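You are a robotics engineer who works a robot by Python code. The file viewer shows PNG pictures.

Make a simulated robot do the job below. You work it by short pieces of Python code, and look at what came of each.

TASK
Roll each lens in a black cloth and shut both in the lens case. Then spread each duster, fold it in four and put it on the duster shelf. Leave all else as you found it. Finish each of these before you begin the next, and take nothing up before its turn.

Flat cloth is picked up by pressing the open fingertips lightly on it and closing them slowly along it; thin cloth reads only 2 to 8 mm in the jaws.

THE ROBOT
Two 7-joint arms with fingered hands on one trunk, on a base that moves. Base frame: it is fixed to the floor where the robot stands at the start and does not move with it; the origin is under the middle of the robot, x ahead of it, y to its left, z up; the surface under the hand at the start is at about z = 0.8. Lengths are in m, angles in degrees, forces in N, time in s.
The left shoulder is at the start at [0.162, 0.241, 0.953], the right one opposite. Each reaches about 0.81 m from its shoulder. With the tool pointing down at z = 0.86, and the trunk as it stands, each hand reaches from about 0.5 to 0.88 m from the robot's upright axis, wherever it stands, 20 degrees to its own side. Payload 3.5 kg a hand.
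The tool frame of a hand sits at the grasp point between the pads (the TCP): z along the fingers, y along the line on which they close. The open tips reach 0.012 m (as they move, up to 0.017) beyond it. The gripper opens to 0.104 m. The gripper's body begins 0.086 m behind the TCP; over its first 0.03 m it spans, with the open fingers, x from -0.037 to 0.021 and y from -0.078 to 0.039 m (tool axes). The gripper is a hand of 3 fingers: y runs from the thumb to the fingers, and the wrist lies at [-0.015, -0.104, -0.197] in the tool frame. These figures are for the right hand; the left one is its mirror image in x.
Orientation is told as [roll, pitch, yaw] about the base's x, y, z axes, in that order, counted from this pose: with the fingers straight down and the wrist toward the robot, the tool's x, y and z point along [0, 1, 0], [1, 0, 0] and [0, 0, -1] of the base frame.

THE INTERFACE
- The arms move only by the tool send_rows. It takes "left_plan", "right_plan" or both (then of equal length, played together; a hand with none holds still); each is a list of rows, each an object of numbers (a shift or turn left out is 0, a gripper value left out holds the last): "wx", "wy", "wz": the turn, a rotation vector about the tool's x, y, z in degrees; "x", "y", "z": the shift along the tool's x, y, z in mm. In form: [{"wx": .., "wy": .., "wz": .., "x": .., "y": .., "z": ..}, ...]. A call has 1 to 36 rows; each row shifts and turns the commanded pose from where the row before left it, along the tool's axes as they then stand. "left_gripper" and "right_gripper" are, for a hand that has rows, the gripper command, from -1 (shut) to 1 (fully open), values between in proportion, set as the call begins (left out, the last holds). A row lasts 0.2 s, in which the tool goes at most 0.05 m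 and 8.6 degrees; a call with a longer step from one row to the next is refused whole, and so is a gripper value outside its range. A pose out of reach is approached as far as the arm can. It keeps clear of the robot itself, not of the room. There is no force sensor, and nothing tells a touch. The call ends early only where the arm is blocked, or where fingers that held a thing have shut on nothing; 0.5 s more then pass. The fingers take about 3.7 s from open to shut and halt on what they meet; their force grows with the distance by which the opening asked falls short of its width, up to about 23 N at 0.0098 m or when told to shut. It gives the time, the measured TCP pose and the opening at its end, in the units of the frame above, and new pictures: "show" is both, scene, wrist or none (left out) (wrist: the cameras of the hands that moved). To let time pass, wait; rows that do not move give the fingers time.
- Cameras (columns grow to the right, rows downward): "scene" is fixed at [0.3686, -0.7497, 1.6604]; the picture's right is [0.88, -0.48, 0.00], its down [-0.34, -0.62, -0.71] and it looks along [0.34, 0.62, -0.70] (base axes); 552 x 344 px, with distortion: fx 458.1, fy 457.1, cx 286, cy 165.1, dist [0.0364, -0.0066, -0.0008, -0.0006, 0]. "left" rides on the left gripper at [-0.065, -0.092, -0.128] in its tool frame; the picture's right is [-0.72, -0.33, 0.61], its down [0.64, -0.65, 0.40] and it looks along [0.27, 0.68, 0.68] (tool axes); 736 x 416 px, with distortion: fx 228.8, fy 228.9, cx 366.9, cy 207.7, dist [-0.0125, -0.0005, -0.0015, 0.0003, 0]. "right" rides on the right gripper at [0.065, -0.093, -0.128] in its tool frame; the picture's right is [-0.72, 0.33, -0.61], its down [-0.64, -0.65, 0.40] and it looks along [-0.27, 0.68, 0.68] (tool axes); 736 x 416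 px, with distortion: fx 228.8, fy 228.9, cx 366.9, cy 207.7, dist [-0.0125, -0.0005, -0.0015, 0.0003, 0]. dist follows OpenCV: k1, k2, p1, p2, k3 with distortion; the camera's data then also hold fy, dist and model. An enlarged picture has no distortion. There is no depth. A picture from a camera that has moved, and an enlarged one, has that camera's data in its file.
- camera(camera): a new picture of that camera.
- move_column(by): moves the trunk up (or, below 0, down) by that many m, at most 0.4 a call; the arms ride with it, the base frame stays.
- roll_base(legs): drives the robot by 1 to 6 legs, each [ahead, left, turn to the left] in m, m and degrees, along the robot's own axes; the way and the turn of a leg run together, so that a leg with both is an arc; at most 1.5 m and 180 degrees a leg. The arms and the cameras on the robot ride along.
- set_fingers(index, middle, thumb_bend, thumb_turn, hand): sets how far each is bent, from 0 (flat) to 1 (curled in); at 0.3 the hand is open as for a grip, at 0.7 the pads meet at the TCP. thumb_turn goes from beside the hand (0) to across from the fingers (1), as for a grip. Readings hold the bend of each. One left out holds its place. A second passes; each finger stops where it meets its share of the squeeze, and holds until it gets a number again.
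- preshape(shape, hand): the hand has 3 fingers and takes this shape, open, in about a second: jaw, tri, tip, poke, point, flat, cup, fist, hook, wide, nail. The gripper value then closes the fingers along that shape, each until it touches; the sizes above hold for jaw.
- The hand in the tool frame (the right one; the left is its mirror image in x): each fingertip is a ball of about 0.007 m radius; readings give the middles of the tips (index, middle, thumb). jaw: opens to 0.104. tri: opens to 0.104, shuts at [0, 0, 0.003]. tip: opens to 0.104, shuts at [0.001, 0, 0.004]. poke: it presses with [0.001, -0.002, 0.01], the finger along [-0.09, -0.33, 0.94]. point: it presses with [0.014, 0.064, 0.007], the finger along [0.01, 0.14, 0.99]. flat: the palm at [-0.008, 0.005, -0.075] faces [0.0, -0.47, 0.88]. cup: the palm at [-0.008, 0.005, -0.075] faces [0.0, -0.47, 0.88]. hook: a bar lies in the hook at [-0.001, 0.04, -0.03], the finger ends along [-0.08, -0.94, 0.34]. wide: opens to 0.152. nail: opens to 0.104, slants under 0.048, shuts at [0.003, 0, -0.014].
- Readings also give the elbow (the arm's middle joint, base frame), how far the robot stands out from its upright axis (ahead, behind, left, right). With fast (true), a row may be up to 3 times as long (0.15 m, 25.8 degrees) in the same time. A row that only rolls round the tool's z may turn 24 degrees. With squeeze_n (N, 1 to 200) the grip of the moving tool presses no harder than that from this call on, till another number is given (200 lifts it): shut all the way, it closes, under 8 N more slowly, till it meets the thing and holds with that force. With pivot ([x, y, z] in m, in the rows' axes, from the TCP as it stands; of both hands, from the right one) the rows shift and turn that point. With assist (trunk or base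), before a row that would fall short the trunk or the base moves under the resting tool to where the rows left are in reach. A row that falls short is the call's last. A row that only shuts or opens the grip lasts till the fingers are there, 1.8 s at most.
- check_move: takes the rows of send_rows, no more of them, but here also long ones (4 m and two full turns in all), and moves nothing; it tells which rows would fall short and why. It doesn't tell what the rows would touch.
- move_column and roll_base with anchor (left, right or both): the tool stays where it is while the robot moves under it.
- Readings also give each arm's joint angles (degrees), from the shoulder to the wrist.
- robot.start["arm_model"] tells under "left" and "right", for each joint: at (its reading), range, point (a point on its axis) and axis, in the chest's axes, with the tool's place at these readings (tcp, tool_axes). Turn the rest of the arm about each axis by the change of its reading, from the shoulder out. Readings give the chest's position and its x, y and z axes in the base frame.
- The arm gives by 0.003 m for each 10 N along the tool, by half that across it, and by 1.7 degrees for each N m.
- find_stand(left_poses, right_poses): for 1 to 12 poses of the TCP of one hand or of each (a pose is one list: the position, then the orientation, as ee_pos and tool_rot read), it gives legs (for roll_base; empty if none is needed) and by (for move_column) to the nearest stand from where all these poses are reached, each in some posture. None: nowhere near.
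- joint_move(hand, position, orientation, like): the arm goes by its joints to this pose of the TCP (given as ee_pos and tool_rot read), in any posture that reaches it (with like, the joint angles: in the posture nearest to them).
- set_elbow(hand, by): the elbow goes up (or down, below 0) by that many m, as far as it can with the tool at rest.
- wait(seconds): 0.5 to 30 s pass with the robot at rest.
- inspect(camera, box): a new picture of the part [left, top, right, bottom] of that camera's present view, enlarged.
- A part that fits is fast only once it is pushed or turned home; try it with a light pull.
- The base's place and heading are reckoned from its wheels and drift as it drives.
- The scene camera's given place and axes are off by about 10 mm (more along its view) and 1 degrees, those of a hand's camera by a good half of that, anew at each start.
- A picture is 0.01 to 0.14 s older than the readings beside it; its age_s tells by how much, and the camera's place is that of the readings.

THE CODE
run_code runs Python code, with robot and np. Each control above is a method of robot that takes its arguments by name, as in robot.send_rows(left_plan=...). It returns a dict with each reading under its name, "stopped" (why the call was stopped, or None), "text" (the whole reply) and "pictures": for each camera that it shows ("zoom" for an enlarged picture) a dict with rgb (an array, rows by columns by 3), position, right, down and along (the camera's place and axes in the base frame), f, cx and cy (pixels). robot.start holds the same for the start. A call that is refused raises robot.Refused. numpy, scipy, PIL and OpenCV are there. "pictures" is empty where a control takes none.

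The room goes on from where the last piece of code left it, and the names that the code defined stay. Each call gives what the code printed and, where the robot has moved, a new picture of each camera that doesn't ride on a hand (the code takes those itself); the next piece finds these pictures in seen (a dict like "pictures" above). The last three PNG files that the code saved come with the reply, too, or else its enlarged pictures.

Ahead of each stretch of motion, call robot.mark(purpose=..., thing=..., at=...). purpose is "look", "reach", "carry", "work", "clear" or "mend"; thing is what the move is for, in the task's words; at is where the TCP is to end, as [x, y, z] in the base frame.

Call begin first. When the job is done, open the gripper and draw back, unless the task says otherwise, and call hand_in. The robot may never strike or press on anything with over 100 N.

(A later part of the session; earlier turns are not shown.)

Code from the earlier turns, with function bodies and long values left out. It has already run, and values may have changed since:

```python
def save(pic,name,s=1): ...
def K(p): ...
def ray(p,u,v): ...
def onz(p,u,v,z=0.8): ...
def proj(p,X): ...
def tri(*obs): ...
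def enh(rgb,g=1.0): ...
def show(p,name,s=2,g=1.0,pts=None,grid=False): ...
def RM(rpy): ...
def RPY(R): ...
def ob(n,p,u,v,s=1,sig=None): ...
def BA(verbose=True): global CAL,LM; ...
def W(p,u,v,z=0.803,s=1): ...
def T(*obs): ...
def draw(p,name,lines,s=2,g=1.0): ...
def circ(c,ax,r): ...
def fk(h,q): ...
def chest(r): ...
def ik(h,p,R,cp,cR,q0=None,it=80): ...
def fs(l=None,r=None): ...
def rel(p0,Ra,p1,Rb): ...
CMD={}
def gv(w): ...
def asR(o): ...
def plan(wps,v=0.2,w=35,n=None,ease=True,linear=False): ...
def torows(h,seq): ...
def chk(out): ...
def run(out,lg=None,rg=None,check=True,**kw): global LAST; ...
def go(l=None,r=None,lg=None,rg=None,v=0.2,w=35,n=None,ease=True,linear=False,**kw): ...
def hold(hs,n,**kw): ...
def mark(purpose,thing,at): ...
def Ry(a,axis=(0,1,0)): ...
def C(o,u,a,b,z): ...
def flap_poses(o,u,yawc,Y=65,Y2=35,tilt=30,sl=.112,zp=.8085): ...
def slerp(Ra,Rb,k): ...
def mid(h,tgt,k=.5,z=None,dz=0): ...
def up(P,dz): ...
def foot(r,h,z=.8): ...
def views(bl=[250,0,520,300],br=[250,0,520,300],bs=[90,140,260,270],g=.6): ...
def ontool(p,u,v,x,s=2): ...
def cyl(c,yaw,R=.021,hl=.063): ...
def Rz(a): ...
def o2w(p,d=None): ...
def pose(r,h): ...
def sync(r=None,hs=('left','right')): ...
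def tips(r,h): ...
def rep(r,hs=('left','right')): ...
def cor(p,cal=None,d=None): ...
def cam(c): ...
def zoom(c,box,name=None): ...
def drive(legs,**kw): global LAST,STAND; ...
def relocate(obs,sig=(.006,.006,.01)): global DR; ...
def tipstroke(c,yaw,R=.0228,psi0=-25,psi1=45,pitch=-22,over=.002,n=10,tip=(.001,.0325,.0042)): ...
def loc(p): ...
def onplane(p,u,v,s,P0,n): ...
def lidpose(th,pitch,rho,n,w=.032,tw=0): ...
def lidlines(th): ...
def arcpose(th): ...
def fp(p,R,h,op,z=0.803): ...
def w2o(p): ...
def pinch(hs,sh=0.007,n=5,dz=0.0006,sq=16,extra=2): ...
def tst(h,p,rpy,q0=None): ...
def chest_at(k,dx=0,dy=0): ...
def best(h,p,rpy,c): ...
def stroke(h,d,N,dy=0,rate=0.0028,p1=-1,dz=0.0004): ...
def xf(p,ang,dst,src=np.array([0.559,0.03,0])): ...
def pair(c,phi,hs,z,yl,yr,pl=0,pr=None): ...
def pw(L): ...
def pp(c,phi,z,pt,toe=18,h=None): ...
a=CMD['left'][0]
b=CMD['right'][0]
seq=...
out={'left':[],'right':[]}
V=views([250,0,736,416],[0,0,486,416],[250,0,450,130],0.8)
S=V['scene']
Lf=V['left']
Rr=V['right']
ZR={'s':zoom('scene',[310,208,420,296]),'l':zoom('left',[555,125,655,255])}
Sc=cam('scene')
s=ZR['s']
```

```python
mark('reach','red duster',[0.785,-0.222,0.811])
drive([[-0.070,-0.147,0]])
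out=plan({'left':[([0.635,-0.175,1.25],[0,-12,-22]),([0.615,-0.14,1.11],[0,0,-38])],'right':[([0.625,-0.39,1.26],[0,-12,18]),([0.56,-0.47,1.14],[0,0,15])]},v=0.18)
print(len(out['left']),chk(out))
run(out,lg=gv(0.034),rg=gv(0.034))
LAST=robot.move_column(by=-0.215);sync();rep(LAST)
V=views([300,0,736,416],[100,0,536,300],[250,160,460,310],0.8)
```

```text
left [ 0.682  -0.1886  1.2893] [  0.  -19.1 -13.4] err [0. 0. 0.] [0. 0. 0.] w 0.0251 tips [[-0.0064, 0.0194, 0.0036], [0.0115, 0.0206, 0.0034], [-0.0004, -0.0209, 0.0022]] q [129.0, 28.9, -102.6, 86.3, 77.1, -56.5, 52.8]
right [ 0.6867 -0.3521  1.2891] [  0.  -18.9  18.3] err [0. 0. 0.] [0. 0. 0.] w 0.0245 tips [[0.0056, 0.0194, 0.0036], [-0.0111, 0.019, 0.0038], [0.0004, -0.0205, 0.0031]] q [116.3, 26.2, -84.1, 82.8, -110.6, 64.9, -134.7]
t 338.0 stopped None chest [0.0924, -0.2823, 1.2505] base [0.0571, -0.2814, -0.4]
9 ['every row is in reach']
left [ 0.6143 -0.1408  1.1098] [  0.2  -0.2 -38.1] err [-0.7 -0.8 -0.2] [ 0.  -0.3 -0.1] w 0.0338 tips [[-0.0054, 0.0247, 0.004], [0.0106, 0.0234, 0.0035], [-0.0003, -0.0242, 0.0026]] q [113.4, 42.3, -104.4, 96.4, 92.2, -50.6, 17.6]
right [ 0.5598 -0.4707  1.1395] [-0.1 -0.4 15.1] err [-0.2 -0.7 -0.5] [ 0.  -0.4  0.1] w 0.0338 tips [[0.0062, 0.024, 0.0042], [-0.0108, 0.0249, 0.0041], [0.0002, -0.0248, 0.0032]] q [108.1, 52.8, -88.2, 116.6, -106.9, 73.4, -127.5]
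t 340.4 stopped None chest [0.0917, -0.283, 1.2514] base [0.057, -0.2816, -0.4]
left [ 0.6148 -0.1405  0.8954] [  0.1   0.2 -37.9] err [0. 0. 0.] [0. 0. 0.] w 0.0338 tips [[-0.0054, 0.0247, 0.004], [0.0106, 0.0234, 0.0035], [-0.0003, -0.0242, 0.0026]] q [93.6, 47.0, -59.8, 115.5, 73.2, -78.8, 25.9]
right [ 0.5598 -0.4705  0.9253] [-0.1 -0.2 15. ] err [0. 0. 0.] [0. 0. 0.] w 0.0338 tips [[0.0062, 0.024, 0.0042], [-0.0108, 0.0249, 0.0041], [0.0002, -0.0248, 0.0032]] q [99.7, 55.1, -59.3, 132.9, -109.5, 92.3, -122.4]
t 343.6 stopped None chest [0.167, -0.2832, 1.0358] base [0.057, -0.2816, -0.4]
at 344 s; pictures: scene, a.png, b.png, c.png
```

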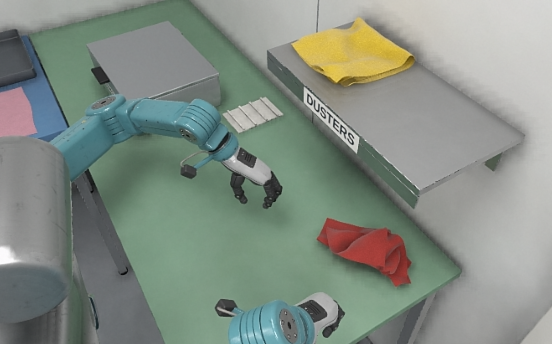

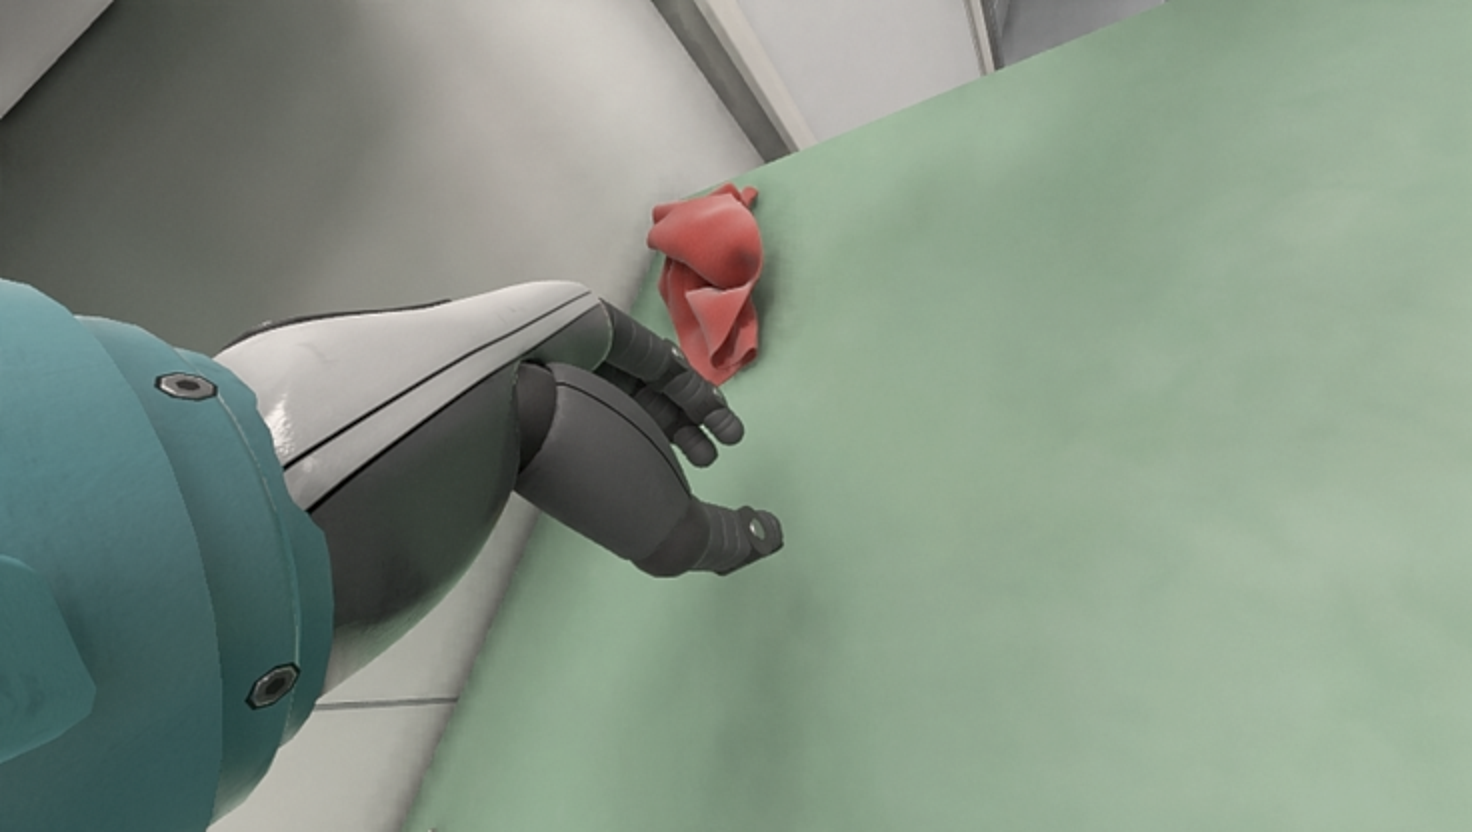

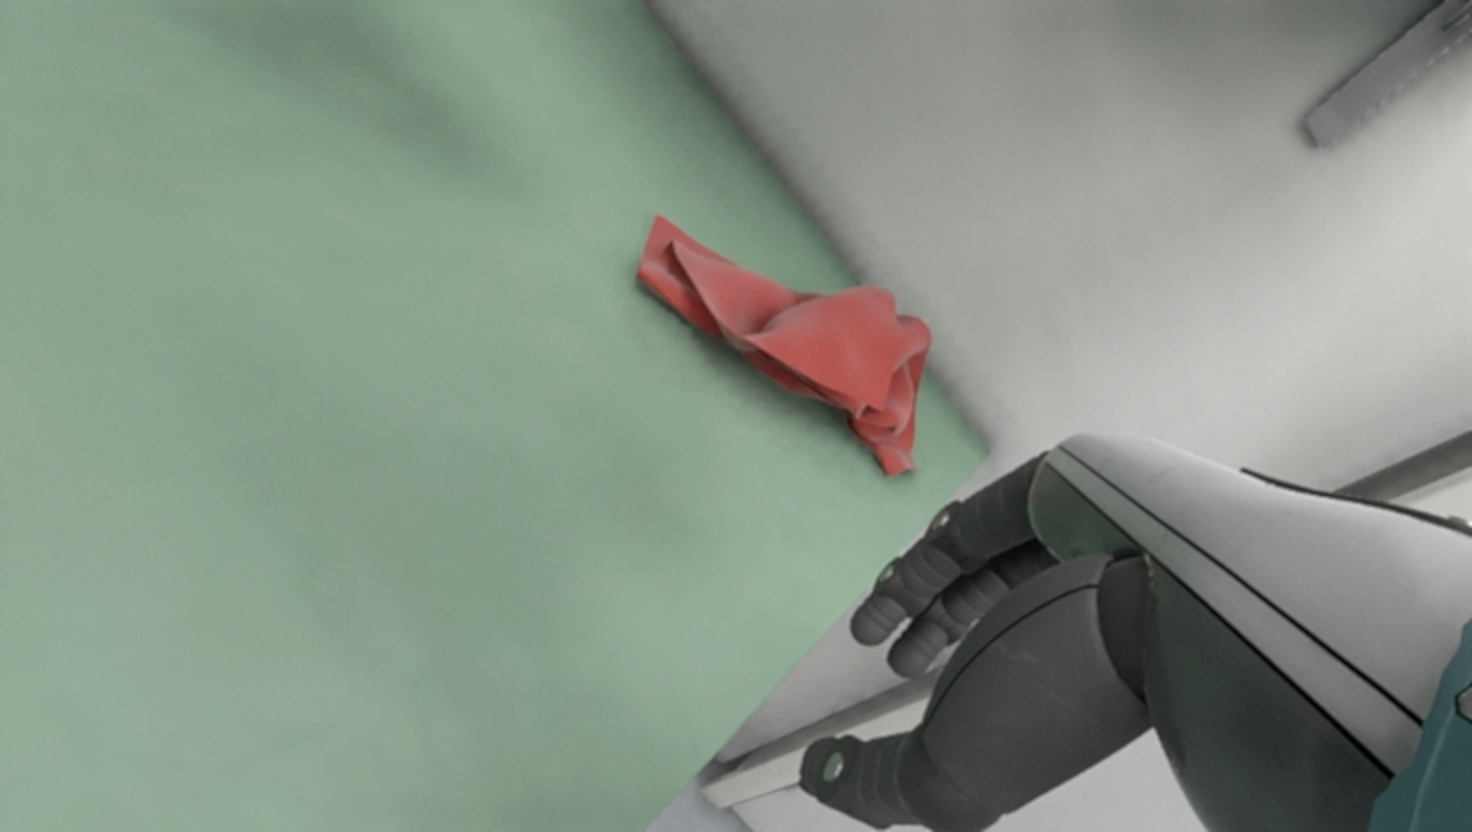

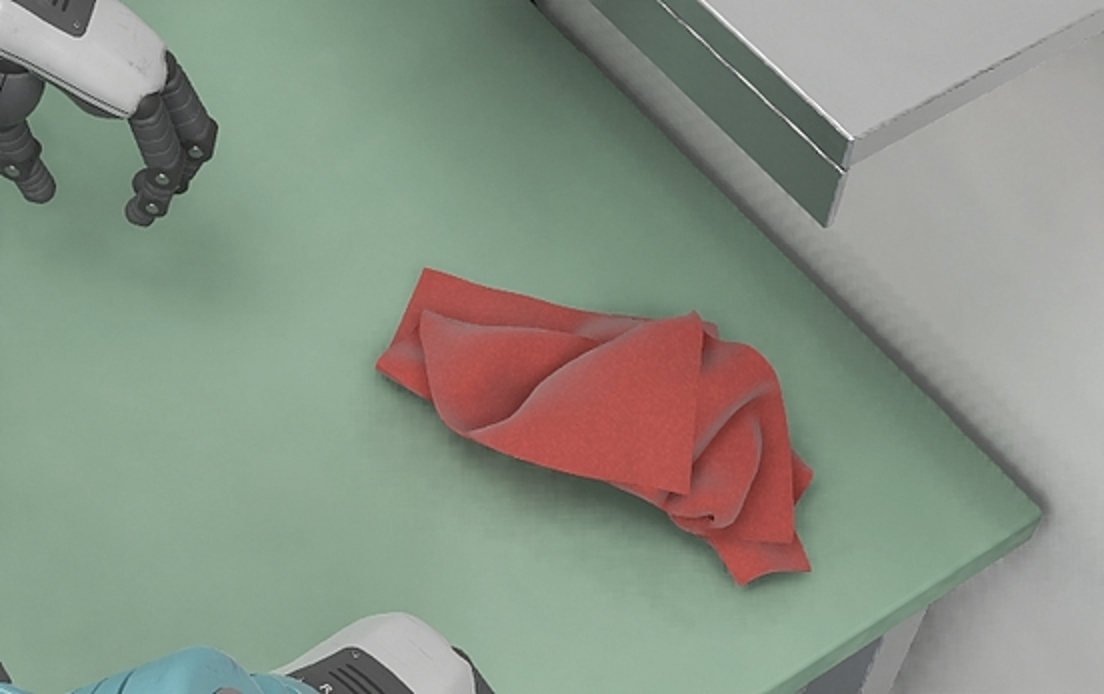

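```python
Rr=V['right'];S=V['scene'];Lf=V['left']
print(T((S,425,268,2),(Rr,658,215,2)),T((S,745,586,2),(Rr,888,476,2)),T((S,810,571,2),(Rr,915,468,2)),T((S,689,493,2),(Rr,884,407,2)))
print('pleat tips',T((S,377,368,2),(Rr,637,274,2),(Lf,757,358,2)),T((S,423,309,2),(Rr,673,241,2),(Lf,717,350,2)))
print(W(Rr,658,215,0.803,2),W(Rr,990,452,0.799,2),W(S,1042,514,0.799,2))
E=np.array([0.7695,-0.197,0.803])
e1=np.array([np.cos(np.radians(-48)),np.sin(np.radians(-48)),0]);e2=np.array([e1[1],-e1[0],0])
RL=RM([0,0,-48]);pl=E+e1*0.031+e2*0.013;pl[2]=0.8098
print(pl,e2)
draw(ZR['s'],'a.png',fp(pl,RL,'left',0.034),2.5,0.8)
b=best('left',pl,[0,0,-48],chest(LAST));print(b[0],b[1])
```

```text
(array([ 0.7712, -0.197 ,  0.8025]), [0.0002, 0.0002]) (array([ 0.8019, -0.4172,  0.7991]), [0.0003, 0.0003]) (array([ 0.8324, -0.4248,  0.8001]), [0.0013, 0.0013]) (array([ 0.7896, -0.3824,  0.8387]), [0.001, 0.001])
pleat tips (array([ 0.7169, -0.239 ,  0.8057]), [0.0005, 0.0013, 0.0009]) (array([ 0.7436, -0.2335,  0.8235]), [0.0035, 0.0014, 0.0024])
[ 0.7706 -0.1976  0.803 ] [ 0.9426 -0.4517  0.799 ] [ 0.9449 -0.4547  0.799 ]
[ 0.7806 -0.2287  0.8098] [-0.7431 -0.6691  0.    ]
37.34506326227029 [ 98.2679  14.3451 -74.0084  53.1438  82.2227 -59.0361 -12.7981]
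at 344 s; pictures: a.png
```

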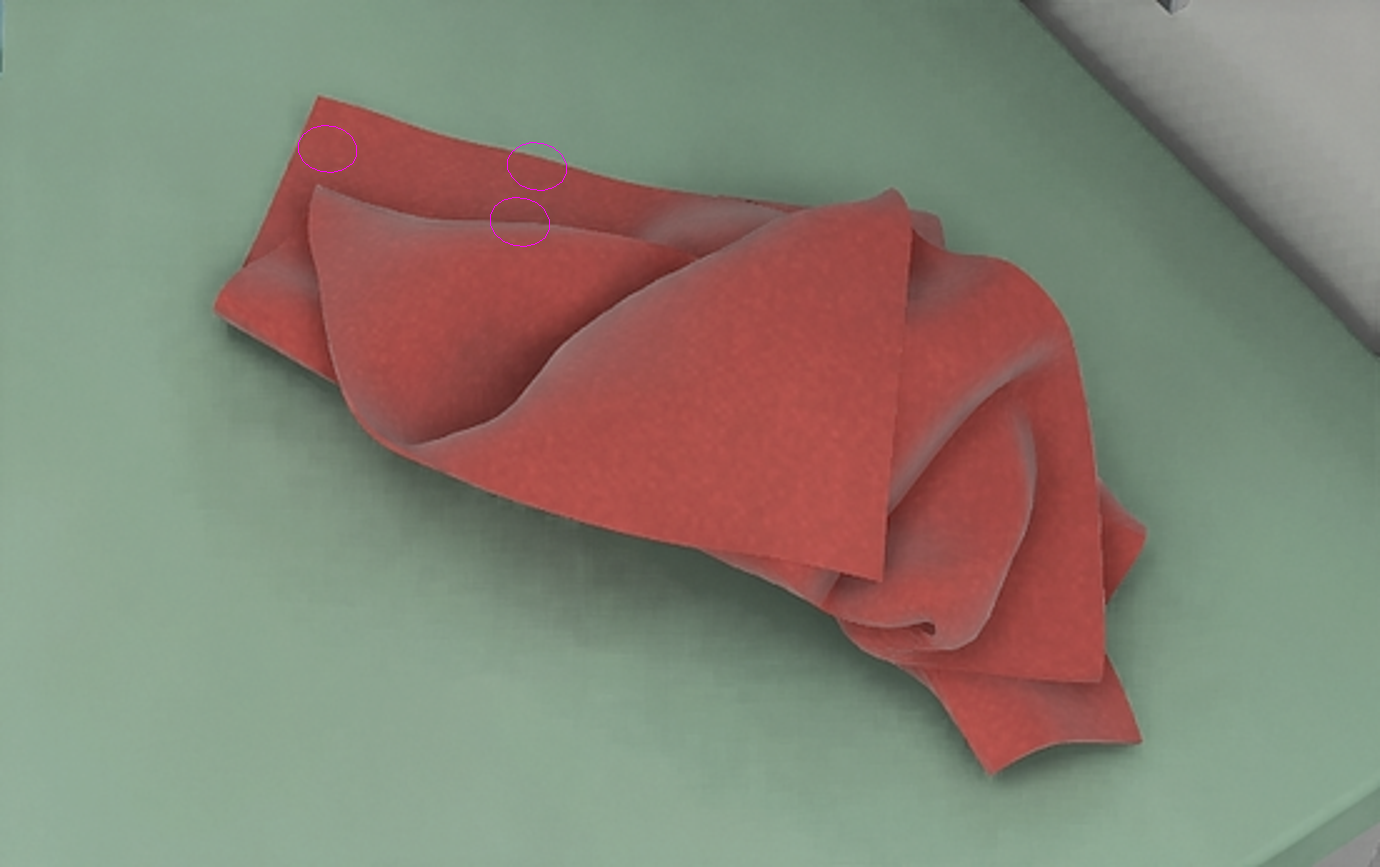

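```python
pl=pl+[0.001,0,0]
out=plan({'left':[([0.71,-0.175,0.858],[0,0,-44]),(pl+[0,0,0.03],RL)]},v=0.17);print(len(out['left']),chk(out))
mark('reach','red duster',pl)
run(out)
V=views([310,120,520,310],None,[290,170,420,290],0.8)
draw(V['left'],'a.png',fp(pl,RL,'left',0.034),2,0.8)
```

```text
8 ['every row is in reach']
left [ 0.7809 -0.2291  0.8399] [ -0.2   0.  -48.1] err [-0.7 -0.4  0.1] [-0.1  0.1 -0.1] w 0.0338 tips [[-0.0054, 0.0247, 0.004], [0.0106, 0.0234, 0.0035], [-0.0003, -0.0242, 0.0026]] q [96.6, 13.1, -62.9, 54.6, 74.6, -67.0, -12.9]
t 345.6 stopped None chest [0.1669, -0.2831, 1.0357] base [0.057, -0.2816, -0.4]
at 346 s; pictures: scene, c.png, a.png
```

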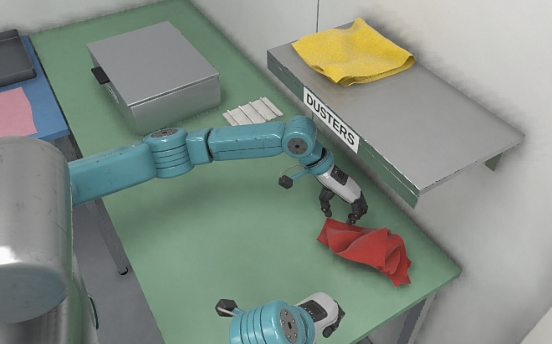

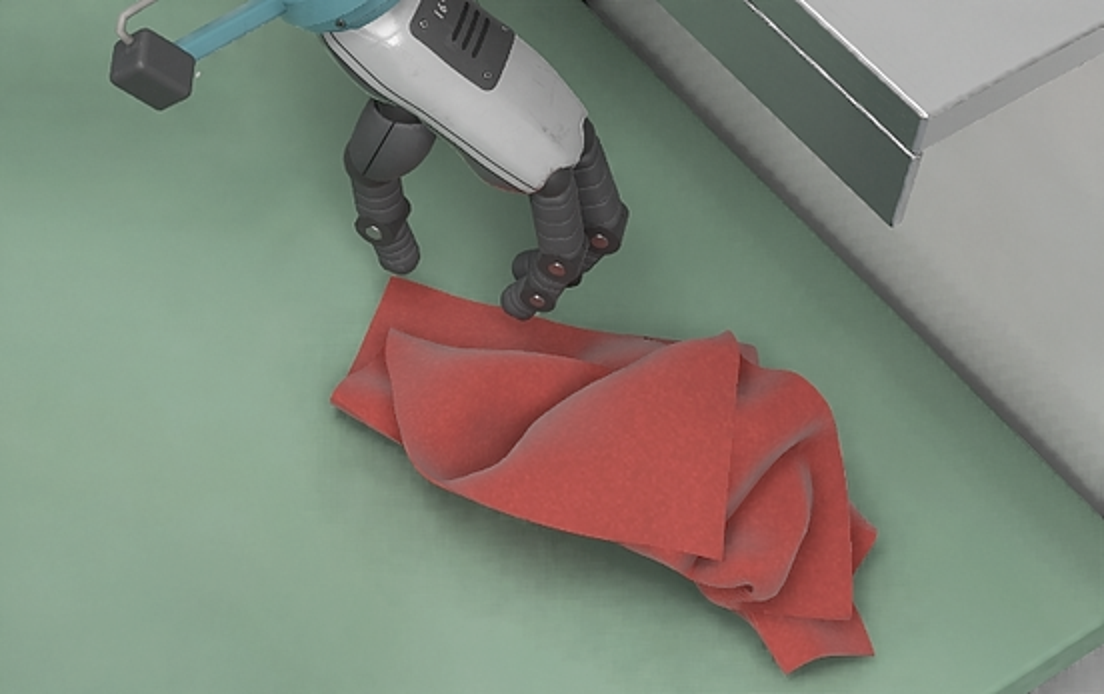

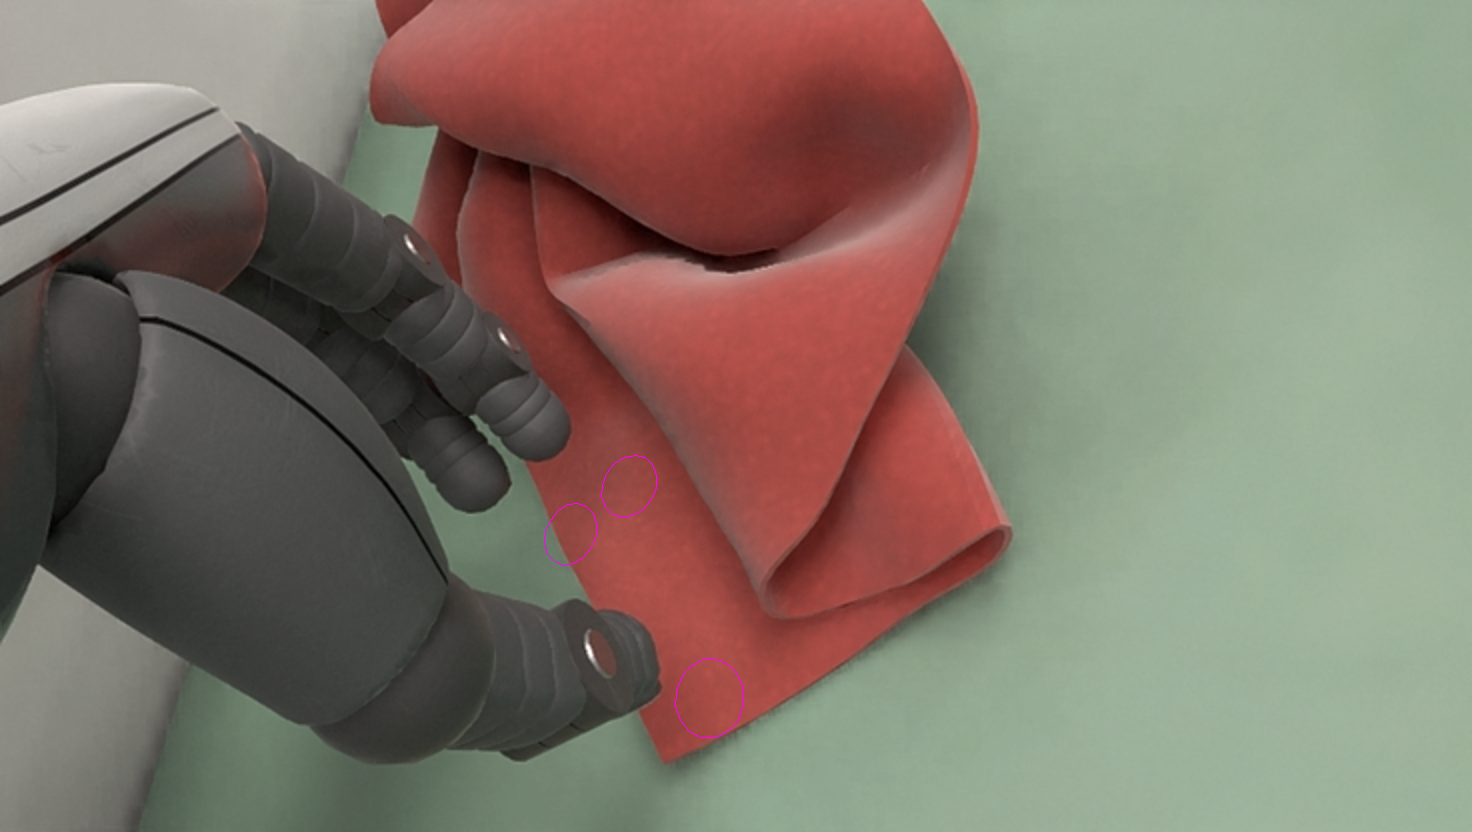

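```python
pl2=pl+e2*0.0015+e1*0.001+[0,0,0.0004]
go(l=[(pl2,RL)],n=4)
pinch(['left'],0.015,n=6,dz=0.0,extra=3)
V=views([340,190,440,290],None,[300,190,380,260],0.8)
```

```text
left [ 0.781  -0.2312  0.8131] [ -0.1  -0.2 -48. ] err [-0.1 -0.7  2.9] [-0.2 -0.1  0. ] w 0.0341 tips [[-0.0054, 0.0247, 0.004], [0.0106, 0.0234, 0.0035], [-0.0003, -0.0242, 0.0026]] q [93.8, 12.9, -63.2, 54.5, 73.3, -64.2, -13.5]
t 346.7 stopped None chest [0.1663, -0.2832, 1.0359] base [0.057, -0.2816, -0.4]
left [ 0.7907 -0.2426  0.8135] [ -0.   -0.3 -48.1] err [-0.4 -1.   3.3] [-0.2 -0.2 -0.1] w 0.0 tips [[-0.0076, 0.002, 0.0042], [0.012, 0.0058, 0.0045], [-0.0007, -0.0108, 0.0035]] q [95.0, 9.0, -62.8, 48.1, 73.5, -63.4, -16.3]
t 348.9 stopped None chest [0.1665, -0.2832, 1.0357] base [0.057, -0.2816, -0.4]
at 349 s; pictures: scene, a.png, c.png
```

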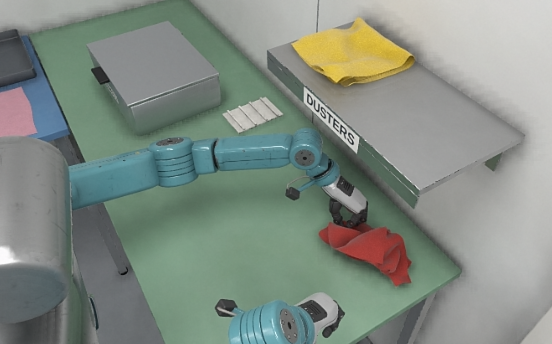

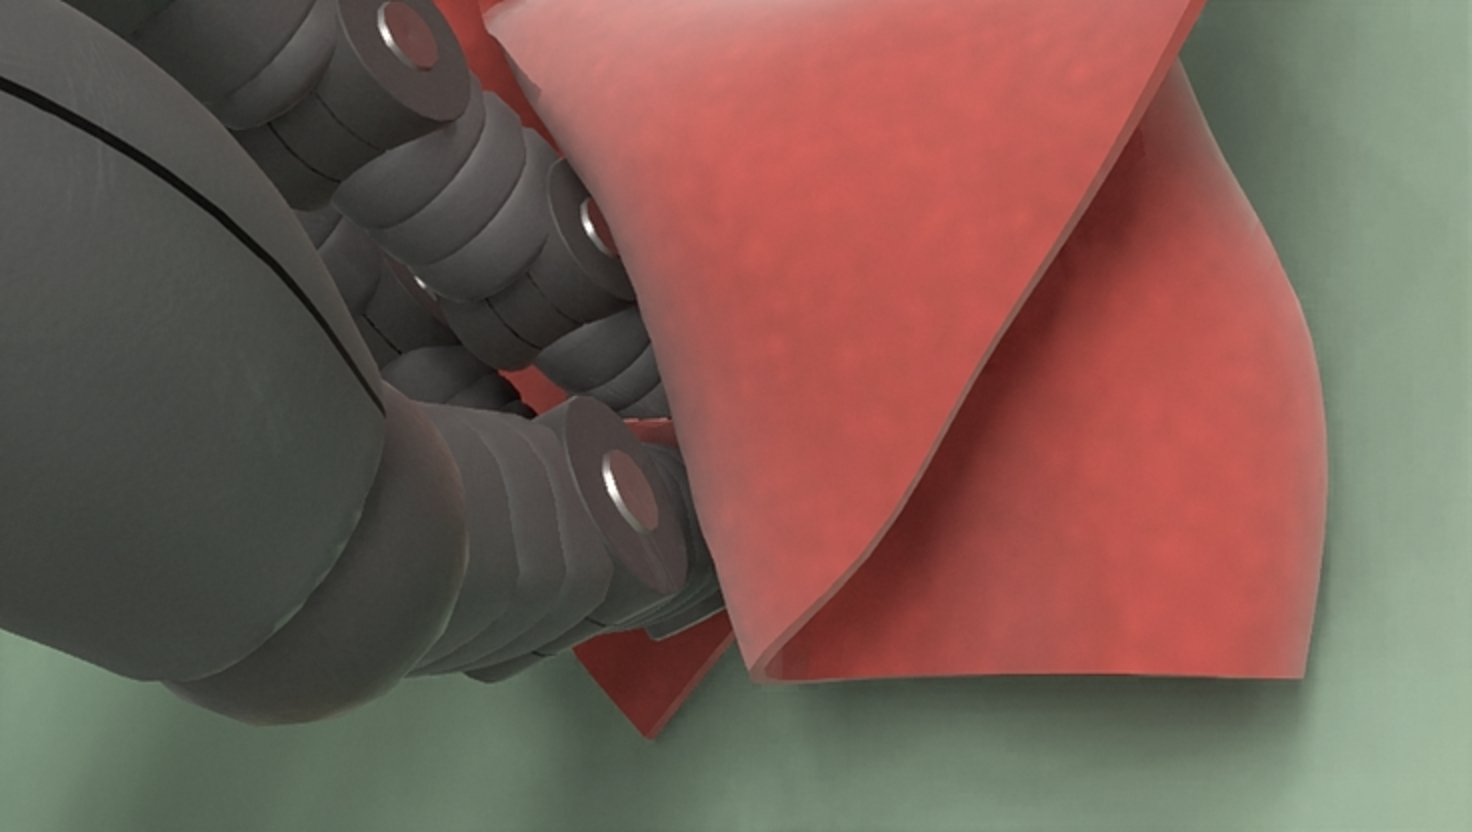

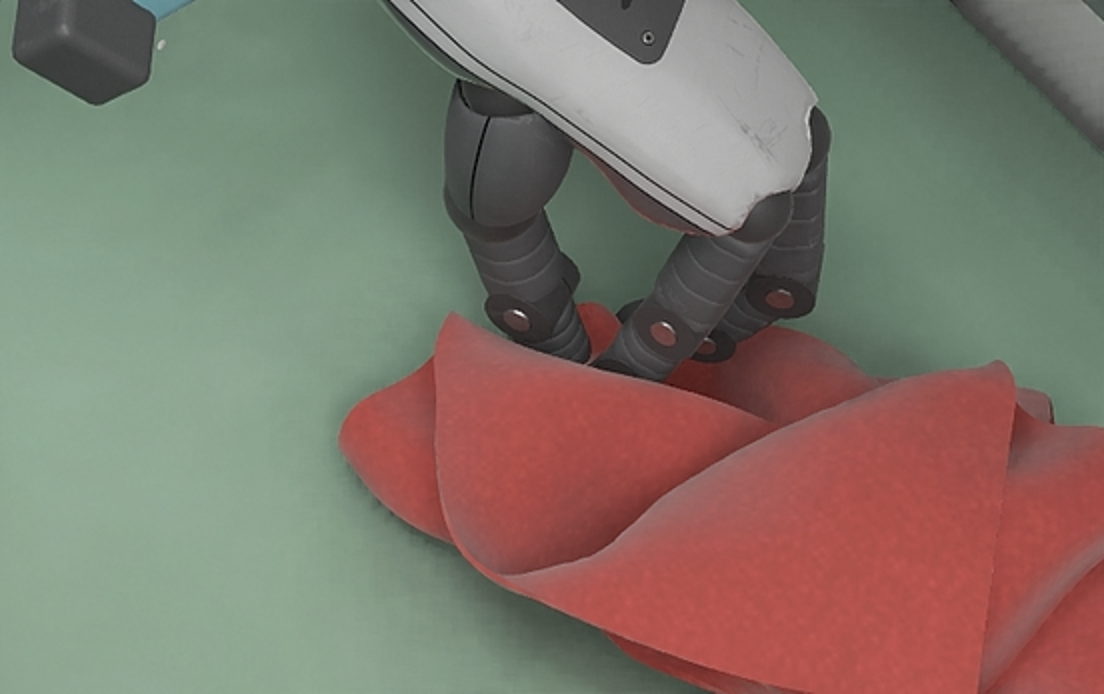

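```python
a=CMD['left'][0]
out=plan({'left':[(a+[-0.006,0.012,0.02],RL),([0.70,-0.16,0.865],[0,0,-48]),([0.58,-0.075,0.96],[0,0,-48])]},v=0.15);print(len(out['left']),chk(out))
mark('work','red duster',[0.58,-0.075,0.96])
run(out)
V=views([330,0,640,300],[100,0,480,260],[220,120,420,290],0.8)
```

```text
13 ['every row is in reach']
left [ 0.5796 -0.0749  0.9591] [  0.   -0.2 -48. ] err [-0.4  0.1 -0.9] [-0.1 -0.1  0. ] w 0.0 tips [[-0.0058, 0.0026, 0.0032], [0.0106, 0.0018, 0.0026], [0.0012, -0.0097, 0.003]] q [96.4, 58.1, -50.0, 115.2, 92.8, -83.1, 7.7]
t 352.2 stopped None chest [0.1669, -0.2832, 1.0358] base [0.057, -0.2816, -0.4]
at 352 s; pictures: scene, a.png, b.png, c.png
```

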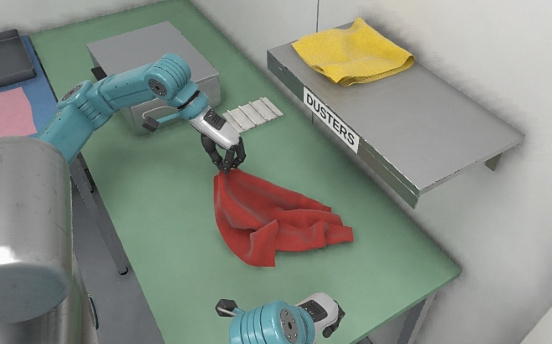

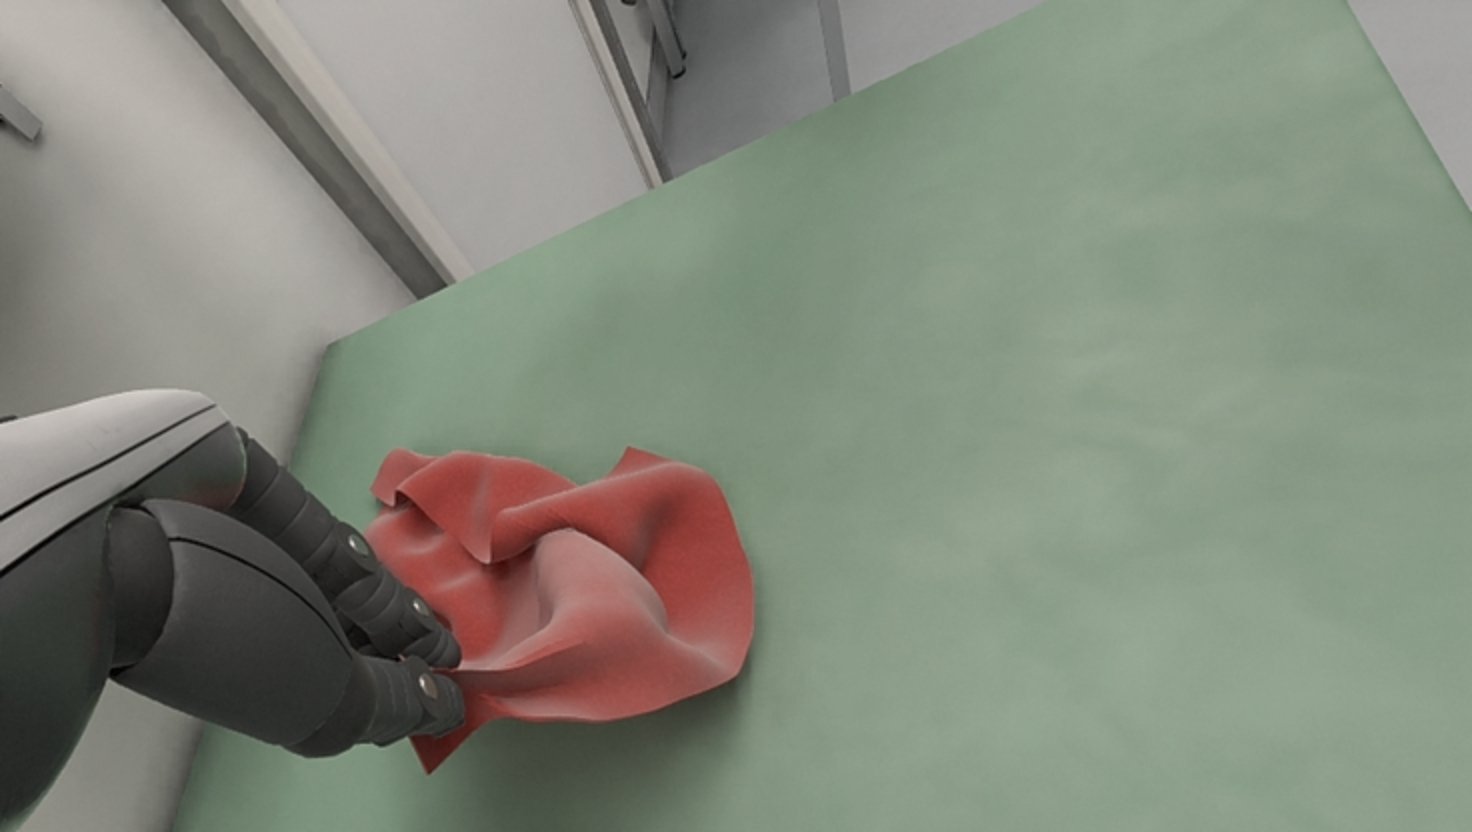

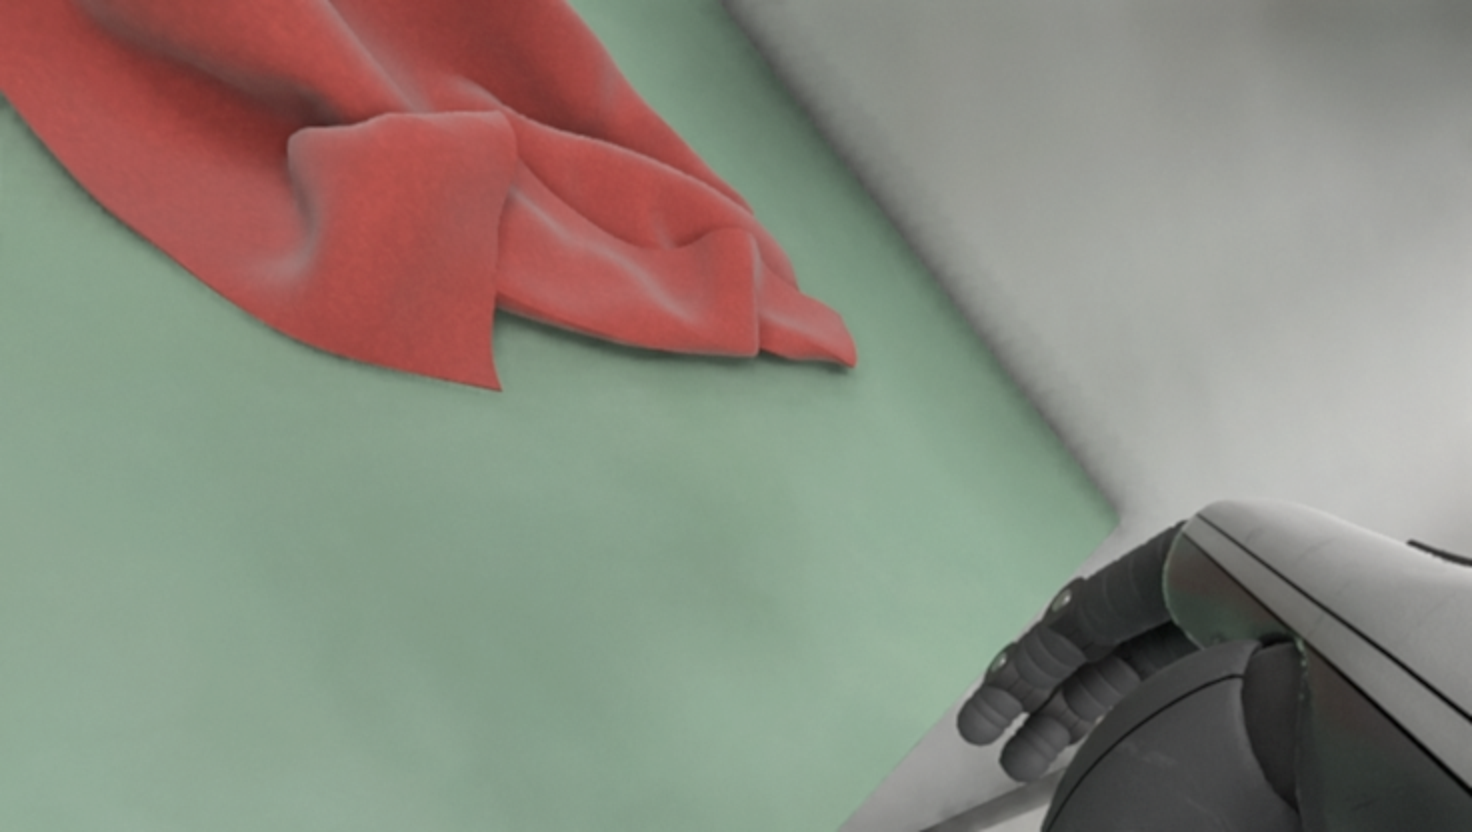

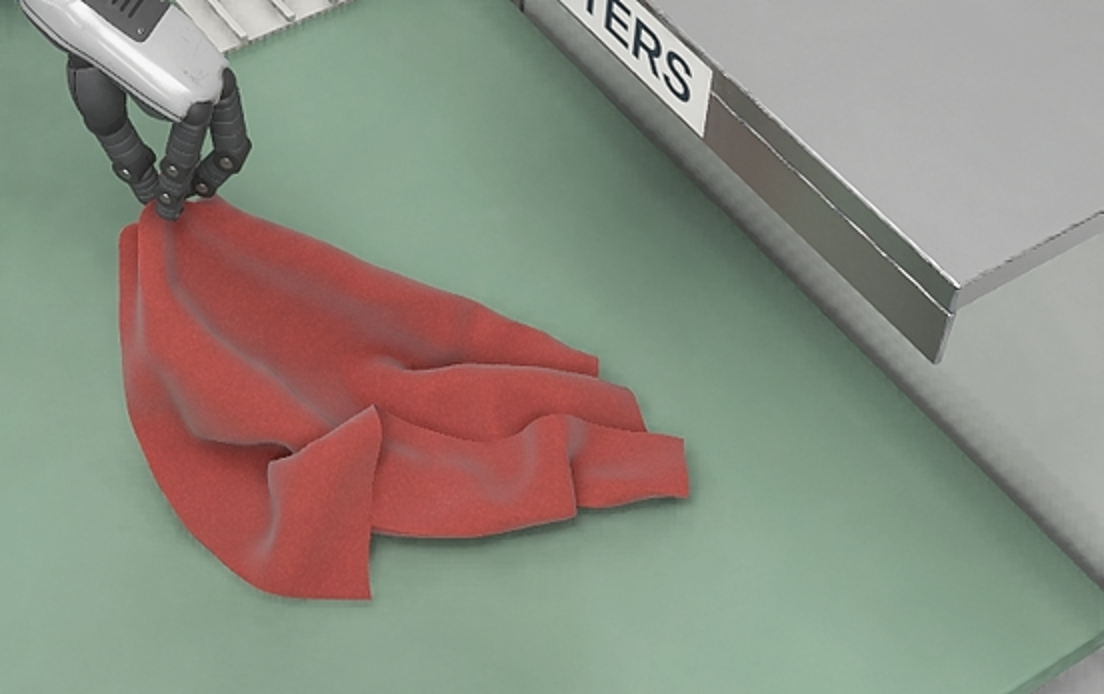

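```python
S=V['scene'];Lf=V['left'];Rr=V['right']
F=T((S,371,599,2),(Rr,501,391,2),(Lf,628,447,2));print(F)
print('top',T((S,375,405,2),(Rr,503,112,2),(Lf,488,563,2)),T((S,272,462,2),(Rr,293,135,2)))
for uv in [(371,560),(372,530),(320,598),(270,594),(225,560),(180,510)]: print(uv,W(S,*uv,0.803,2))
for uv in [(493,340),(497,300),(420,378),(300,343),(200,280)]: print('r',uv,W(Rr,*uv,0.803,2))
print('H?',W(S,598,358,0.803,2),'G?',W(S,684,438,0.803,2),W(S,689,497,0.803,2))
F=F[0];c=chest(LAST)
for yw in [35,45,55]:
    b=best('right',F+[0,0.03,0.01],[0,0,yw],c);print(yw,round(b[0],1),b[1].round(0))
ZS=zoom('scene',[235,215,305,280]);ZRr=zoom('right',[160,20,260,140])
RR=RM([0,0,45]);f1=np.array([np.cos(np.radians(62)),np.sin(np.radians(62)),0]);f2=np.array([-f1[1],f1[0],0])
pr=F+f1*0.029+f2*0.018;pr[2]=0.8102
draw(ZS,'a.png',fp(pr,RR,'right',0.034),2,0.8);draw(ZRr,'b.png',fp(pr,RR,'right',0.034),2,0.8)
```

```text
(array([ 0.6031, -0.2542,  0.8009]), [0.0003, 0.0004, 0.0004])
top (array([ 0.6537, -0.1672,  0.8413]), [0.0023, 0.0028, 0.0012]) (array([ 0.5892, -0.164 ,  0.8246]), [0.0006, 0.0006])
(371, 560) [ 0.6137 -0.2337  0.803 ]
(372, 530) [ 0.6232 -0.2171  0.803 ]
(320, 598) [ 0.5792 -0.2414  0.803 ]
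(270, 594) [ 0.5571 -0.2263  0.803 ]
(225, 560) [ 0.5451 -0.1955  0.803 ]
(180, 510) [ 0.537  -0.1541  0.803 ]
r (493, 340) [ 0.613 -0.234  0.803]
r (497, 300) [ 0.6262 -0.2164  0.803 ]
r (420, 378) [ 0.5793 -0.2451  0.803 ]
r (300, 343) [ 0.5544 -0.2255  0.803 ]
r (200, 280) [ 0.5429 -0.1991  0.803 ]
H? [ 0.7956 -0.1758  0.803 ] G? [ 0.8066 -0.2486  0.803 ] [ 0.7861 -0.2832  0.803 ]
35 37.5 [ 107.   15.  -93.  102. -123.   65. -120.]
45 39.3 [ 108.   16.  -94.  101. -117.   59. -133.]
55 28.1 [ 117.   16. -105.   98. -104.   44. -144.]
at 352 s; pictures: a.png, b.png
```

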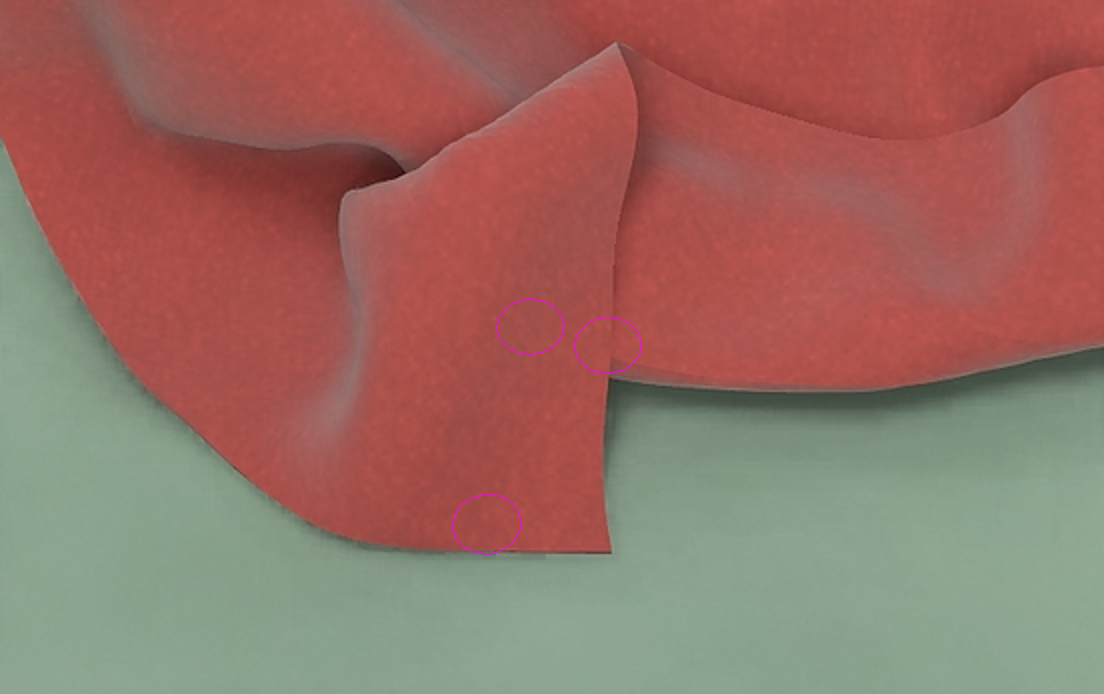

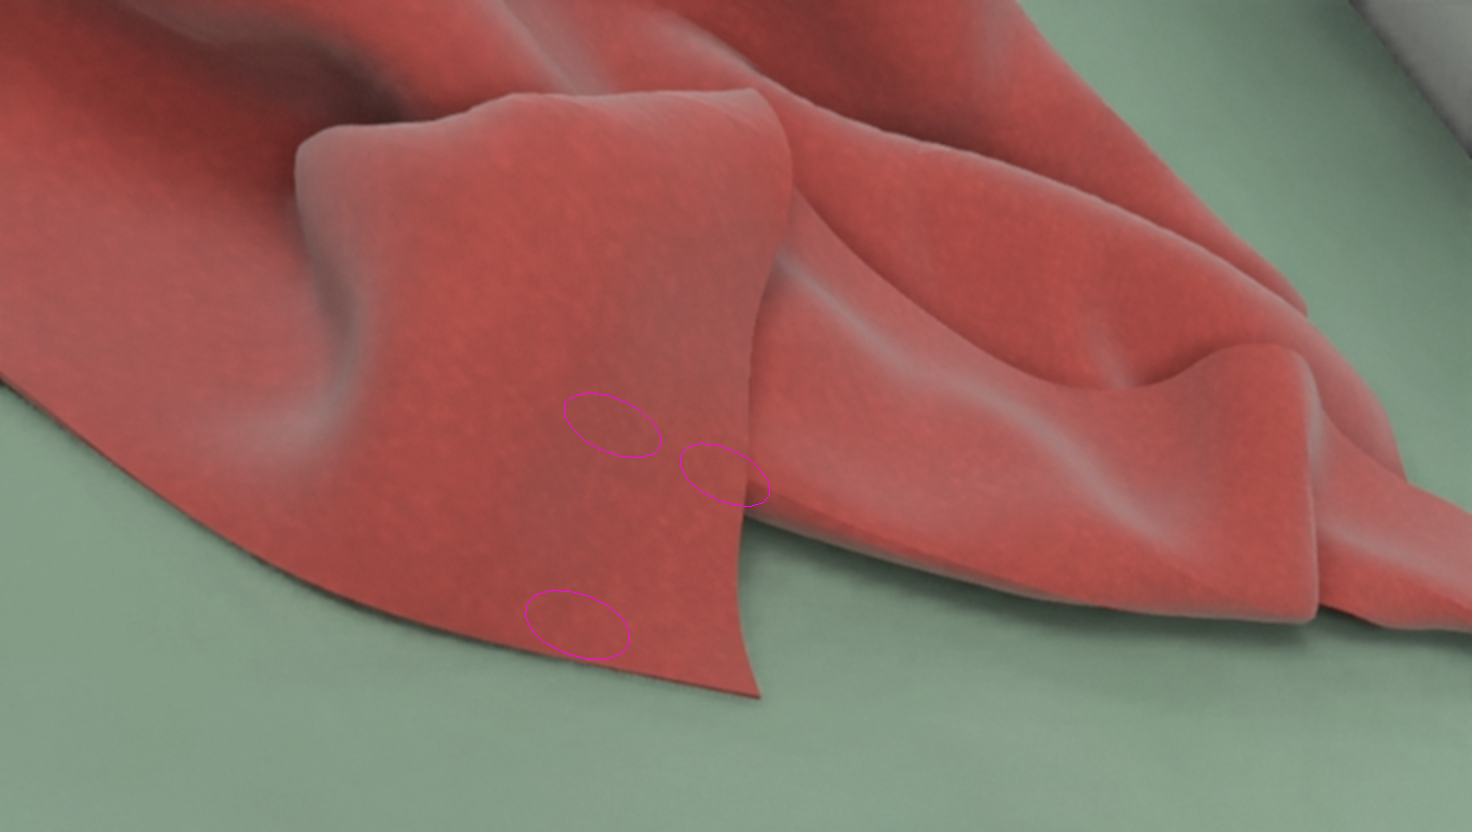

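```python
RR=RM([0,0,-17])
pr=F+f2*0.034+f1*0.0145;pr[2]=0.8100
out=plan({'right':[([0.57,-0.33,0.885],[0,0,-3]),(pr+[0,0,0.03],RR)]},v=0.17);print(pr,len(out['right']),chk(out))
mark('reach','red duster',pr)
run(out)
V=views([400,100,600,260],[250,130,460,320],None,0.8)
draw(V['right'],'b.png',fp(pr,RR,'right',0.034),2,0.8);draw(V['left'],'a.png',fp(pr,RR,'right',0.034),2,0.8)
```

```text
[ 0.5799 -0.2254  0.81  ] 10 ['every row is in reach']
right [ 0.5793 -0.2249  0.8401] [  0.1   0.3 -17.2] err [-0.6  0.5  0.1] [ 0.2  0.3 -0.2] w 0.0338 tips [[0.0062, 0.024, 0.0042], [-0.0108, 0.0249, 0.0041], [0.0002, -0.0248, 0.0032]] q [114.0, -1.9, -94.3, 97.2, -117.3, 100.9, -65.4]
t 354.6 stopped None chest [0.1671, -0.2831, 1.0353] base [0.057, -0.2816, -0.4]
at 355 s; pictures: scene, b.png, a.png
```

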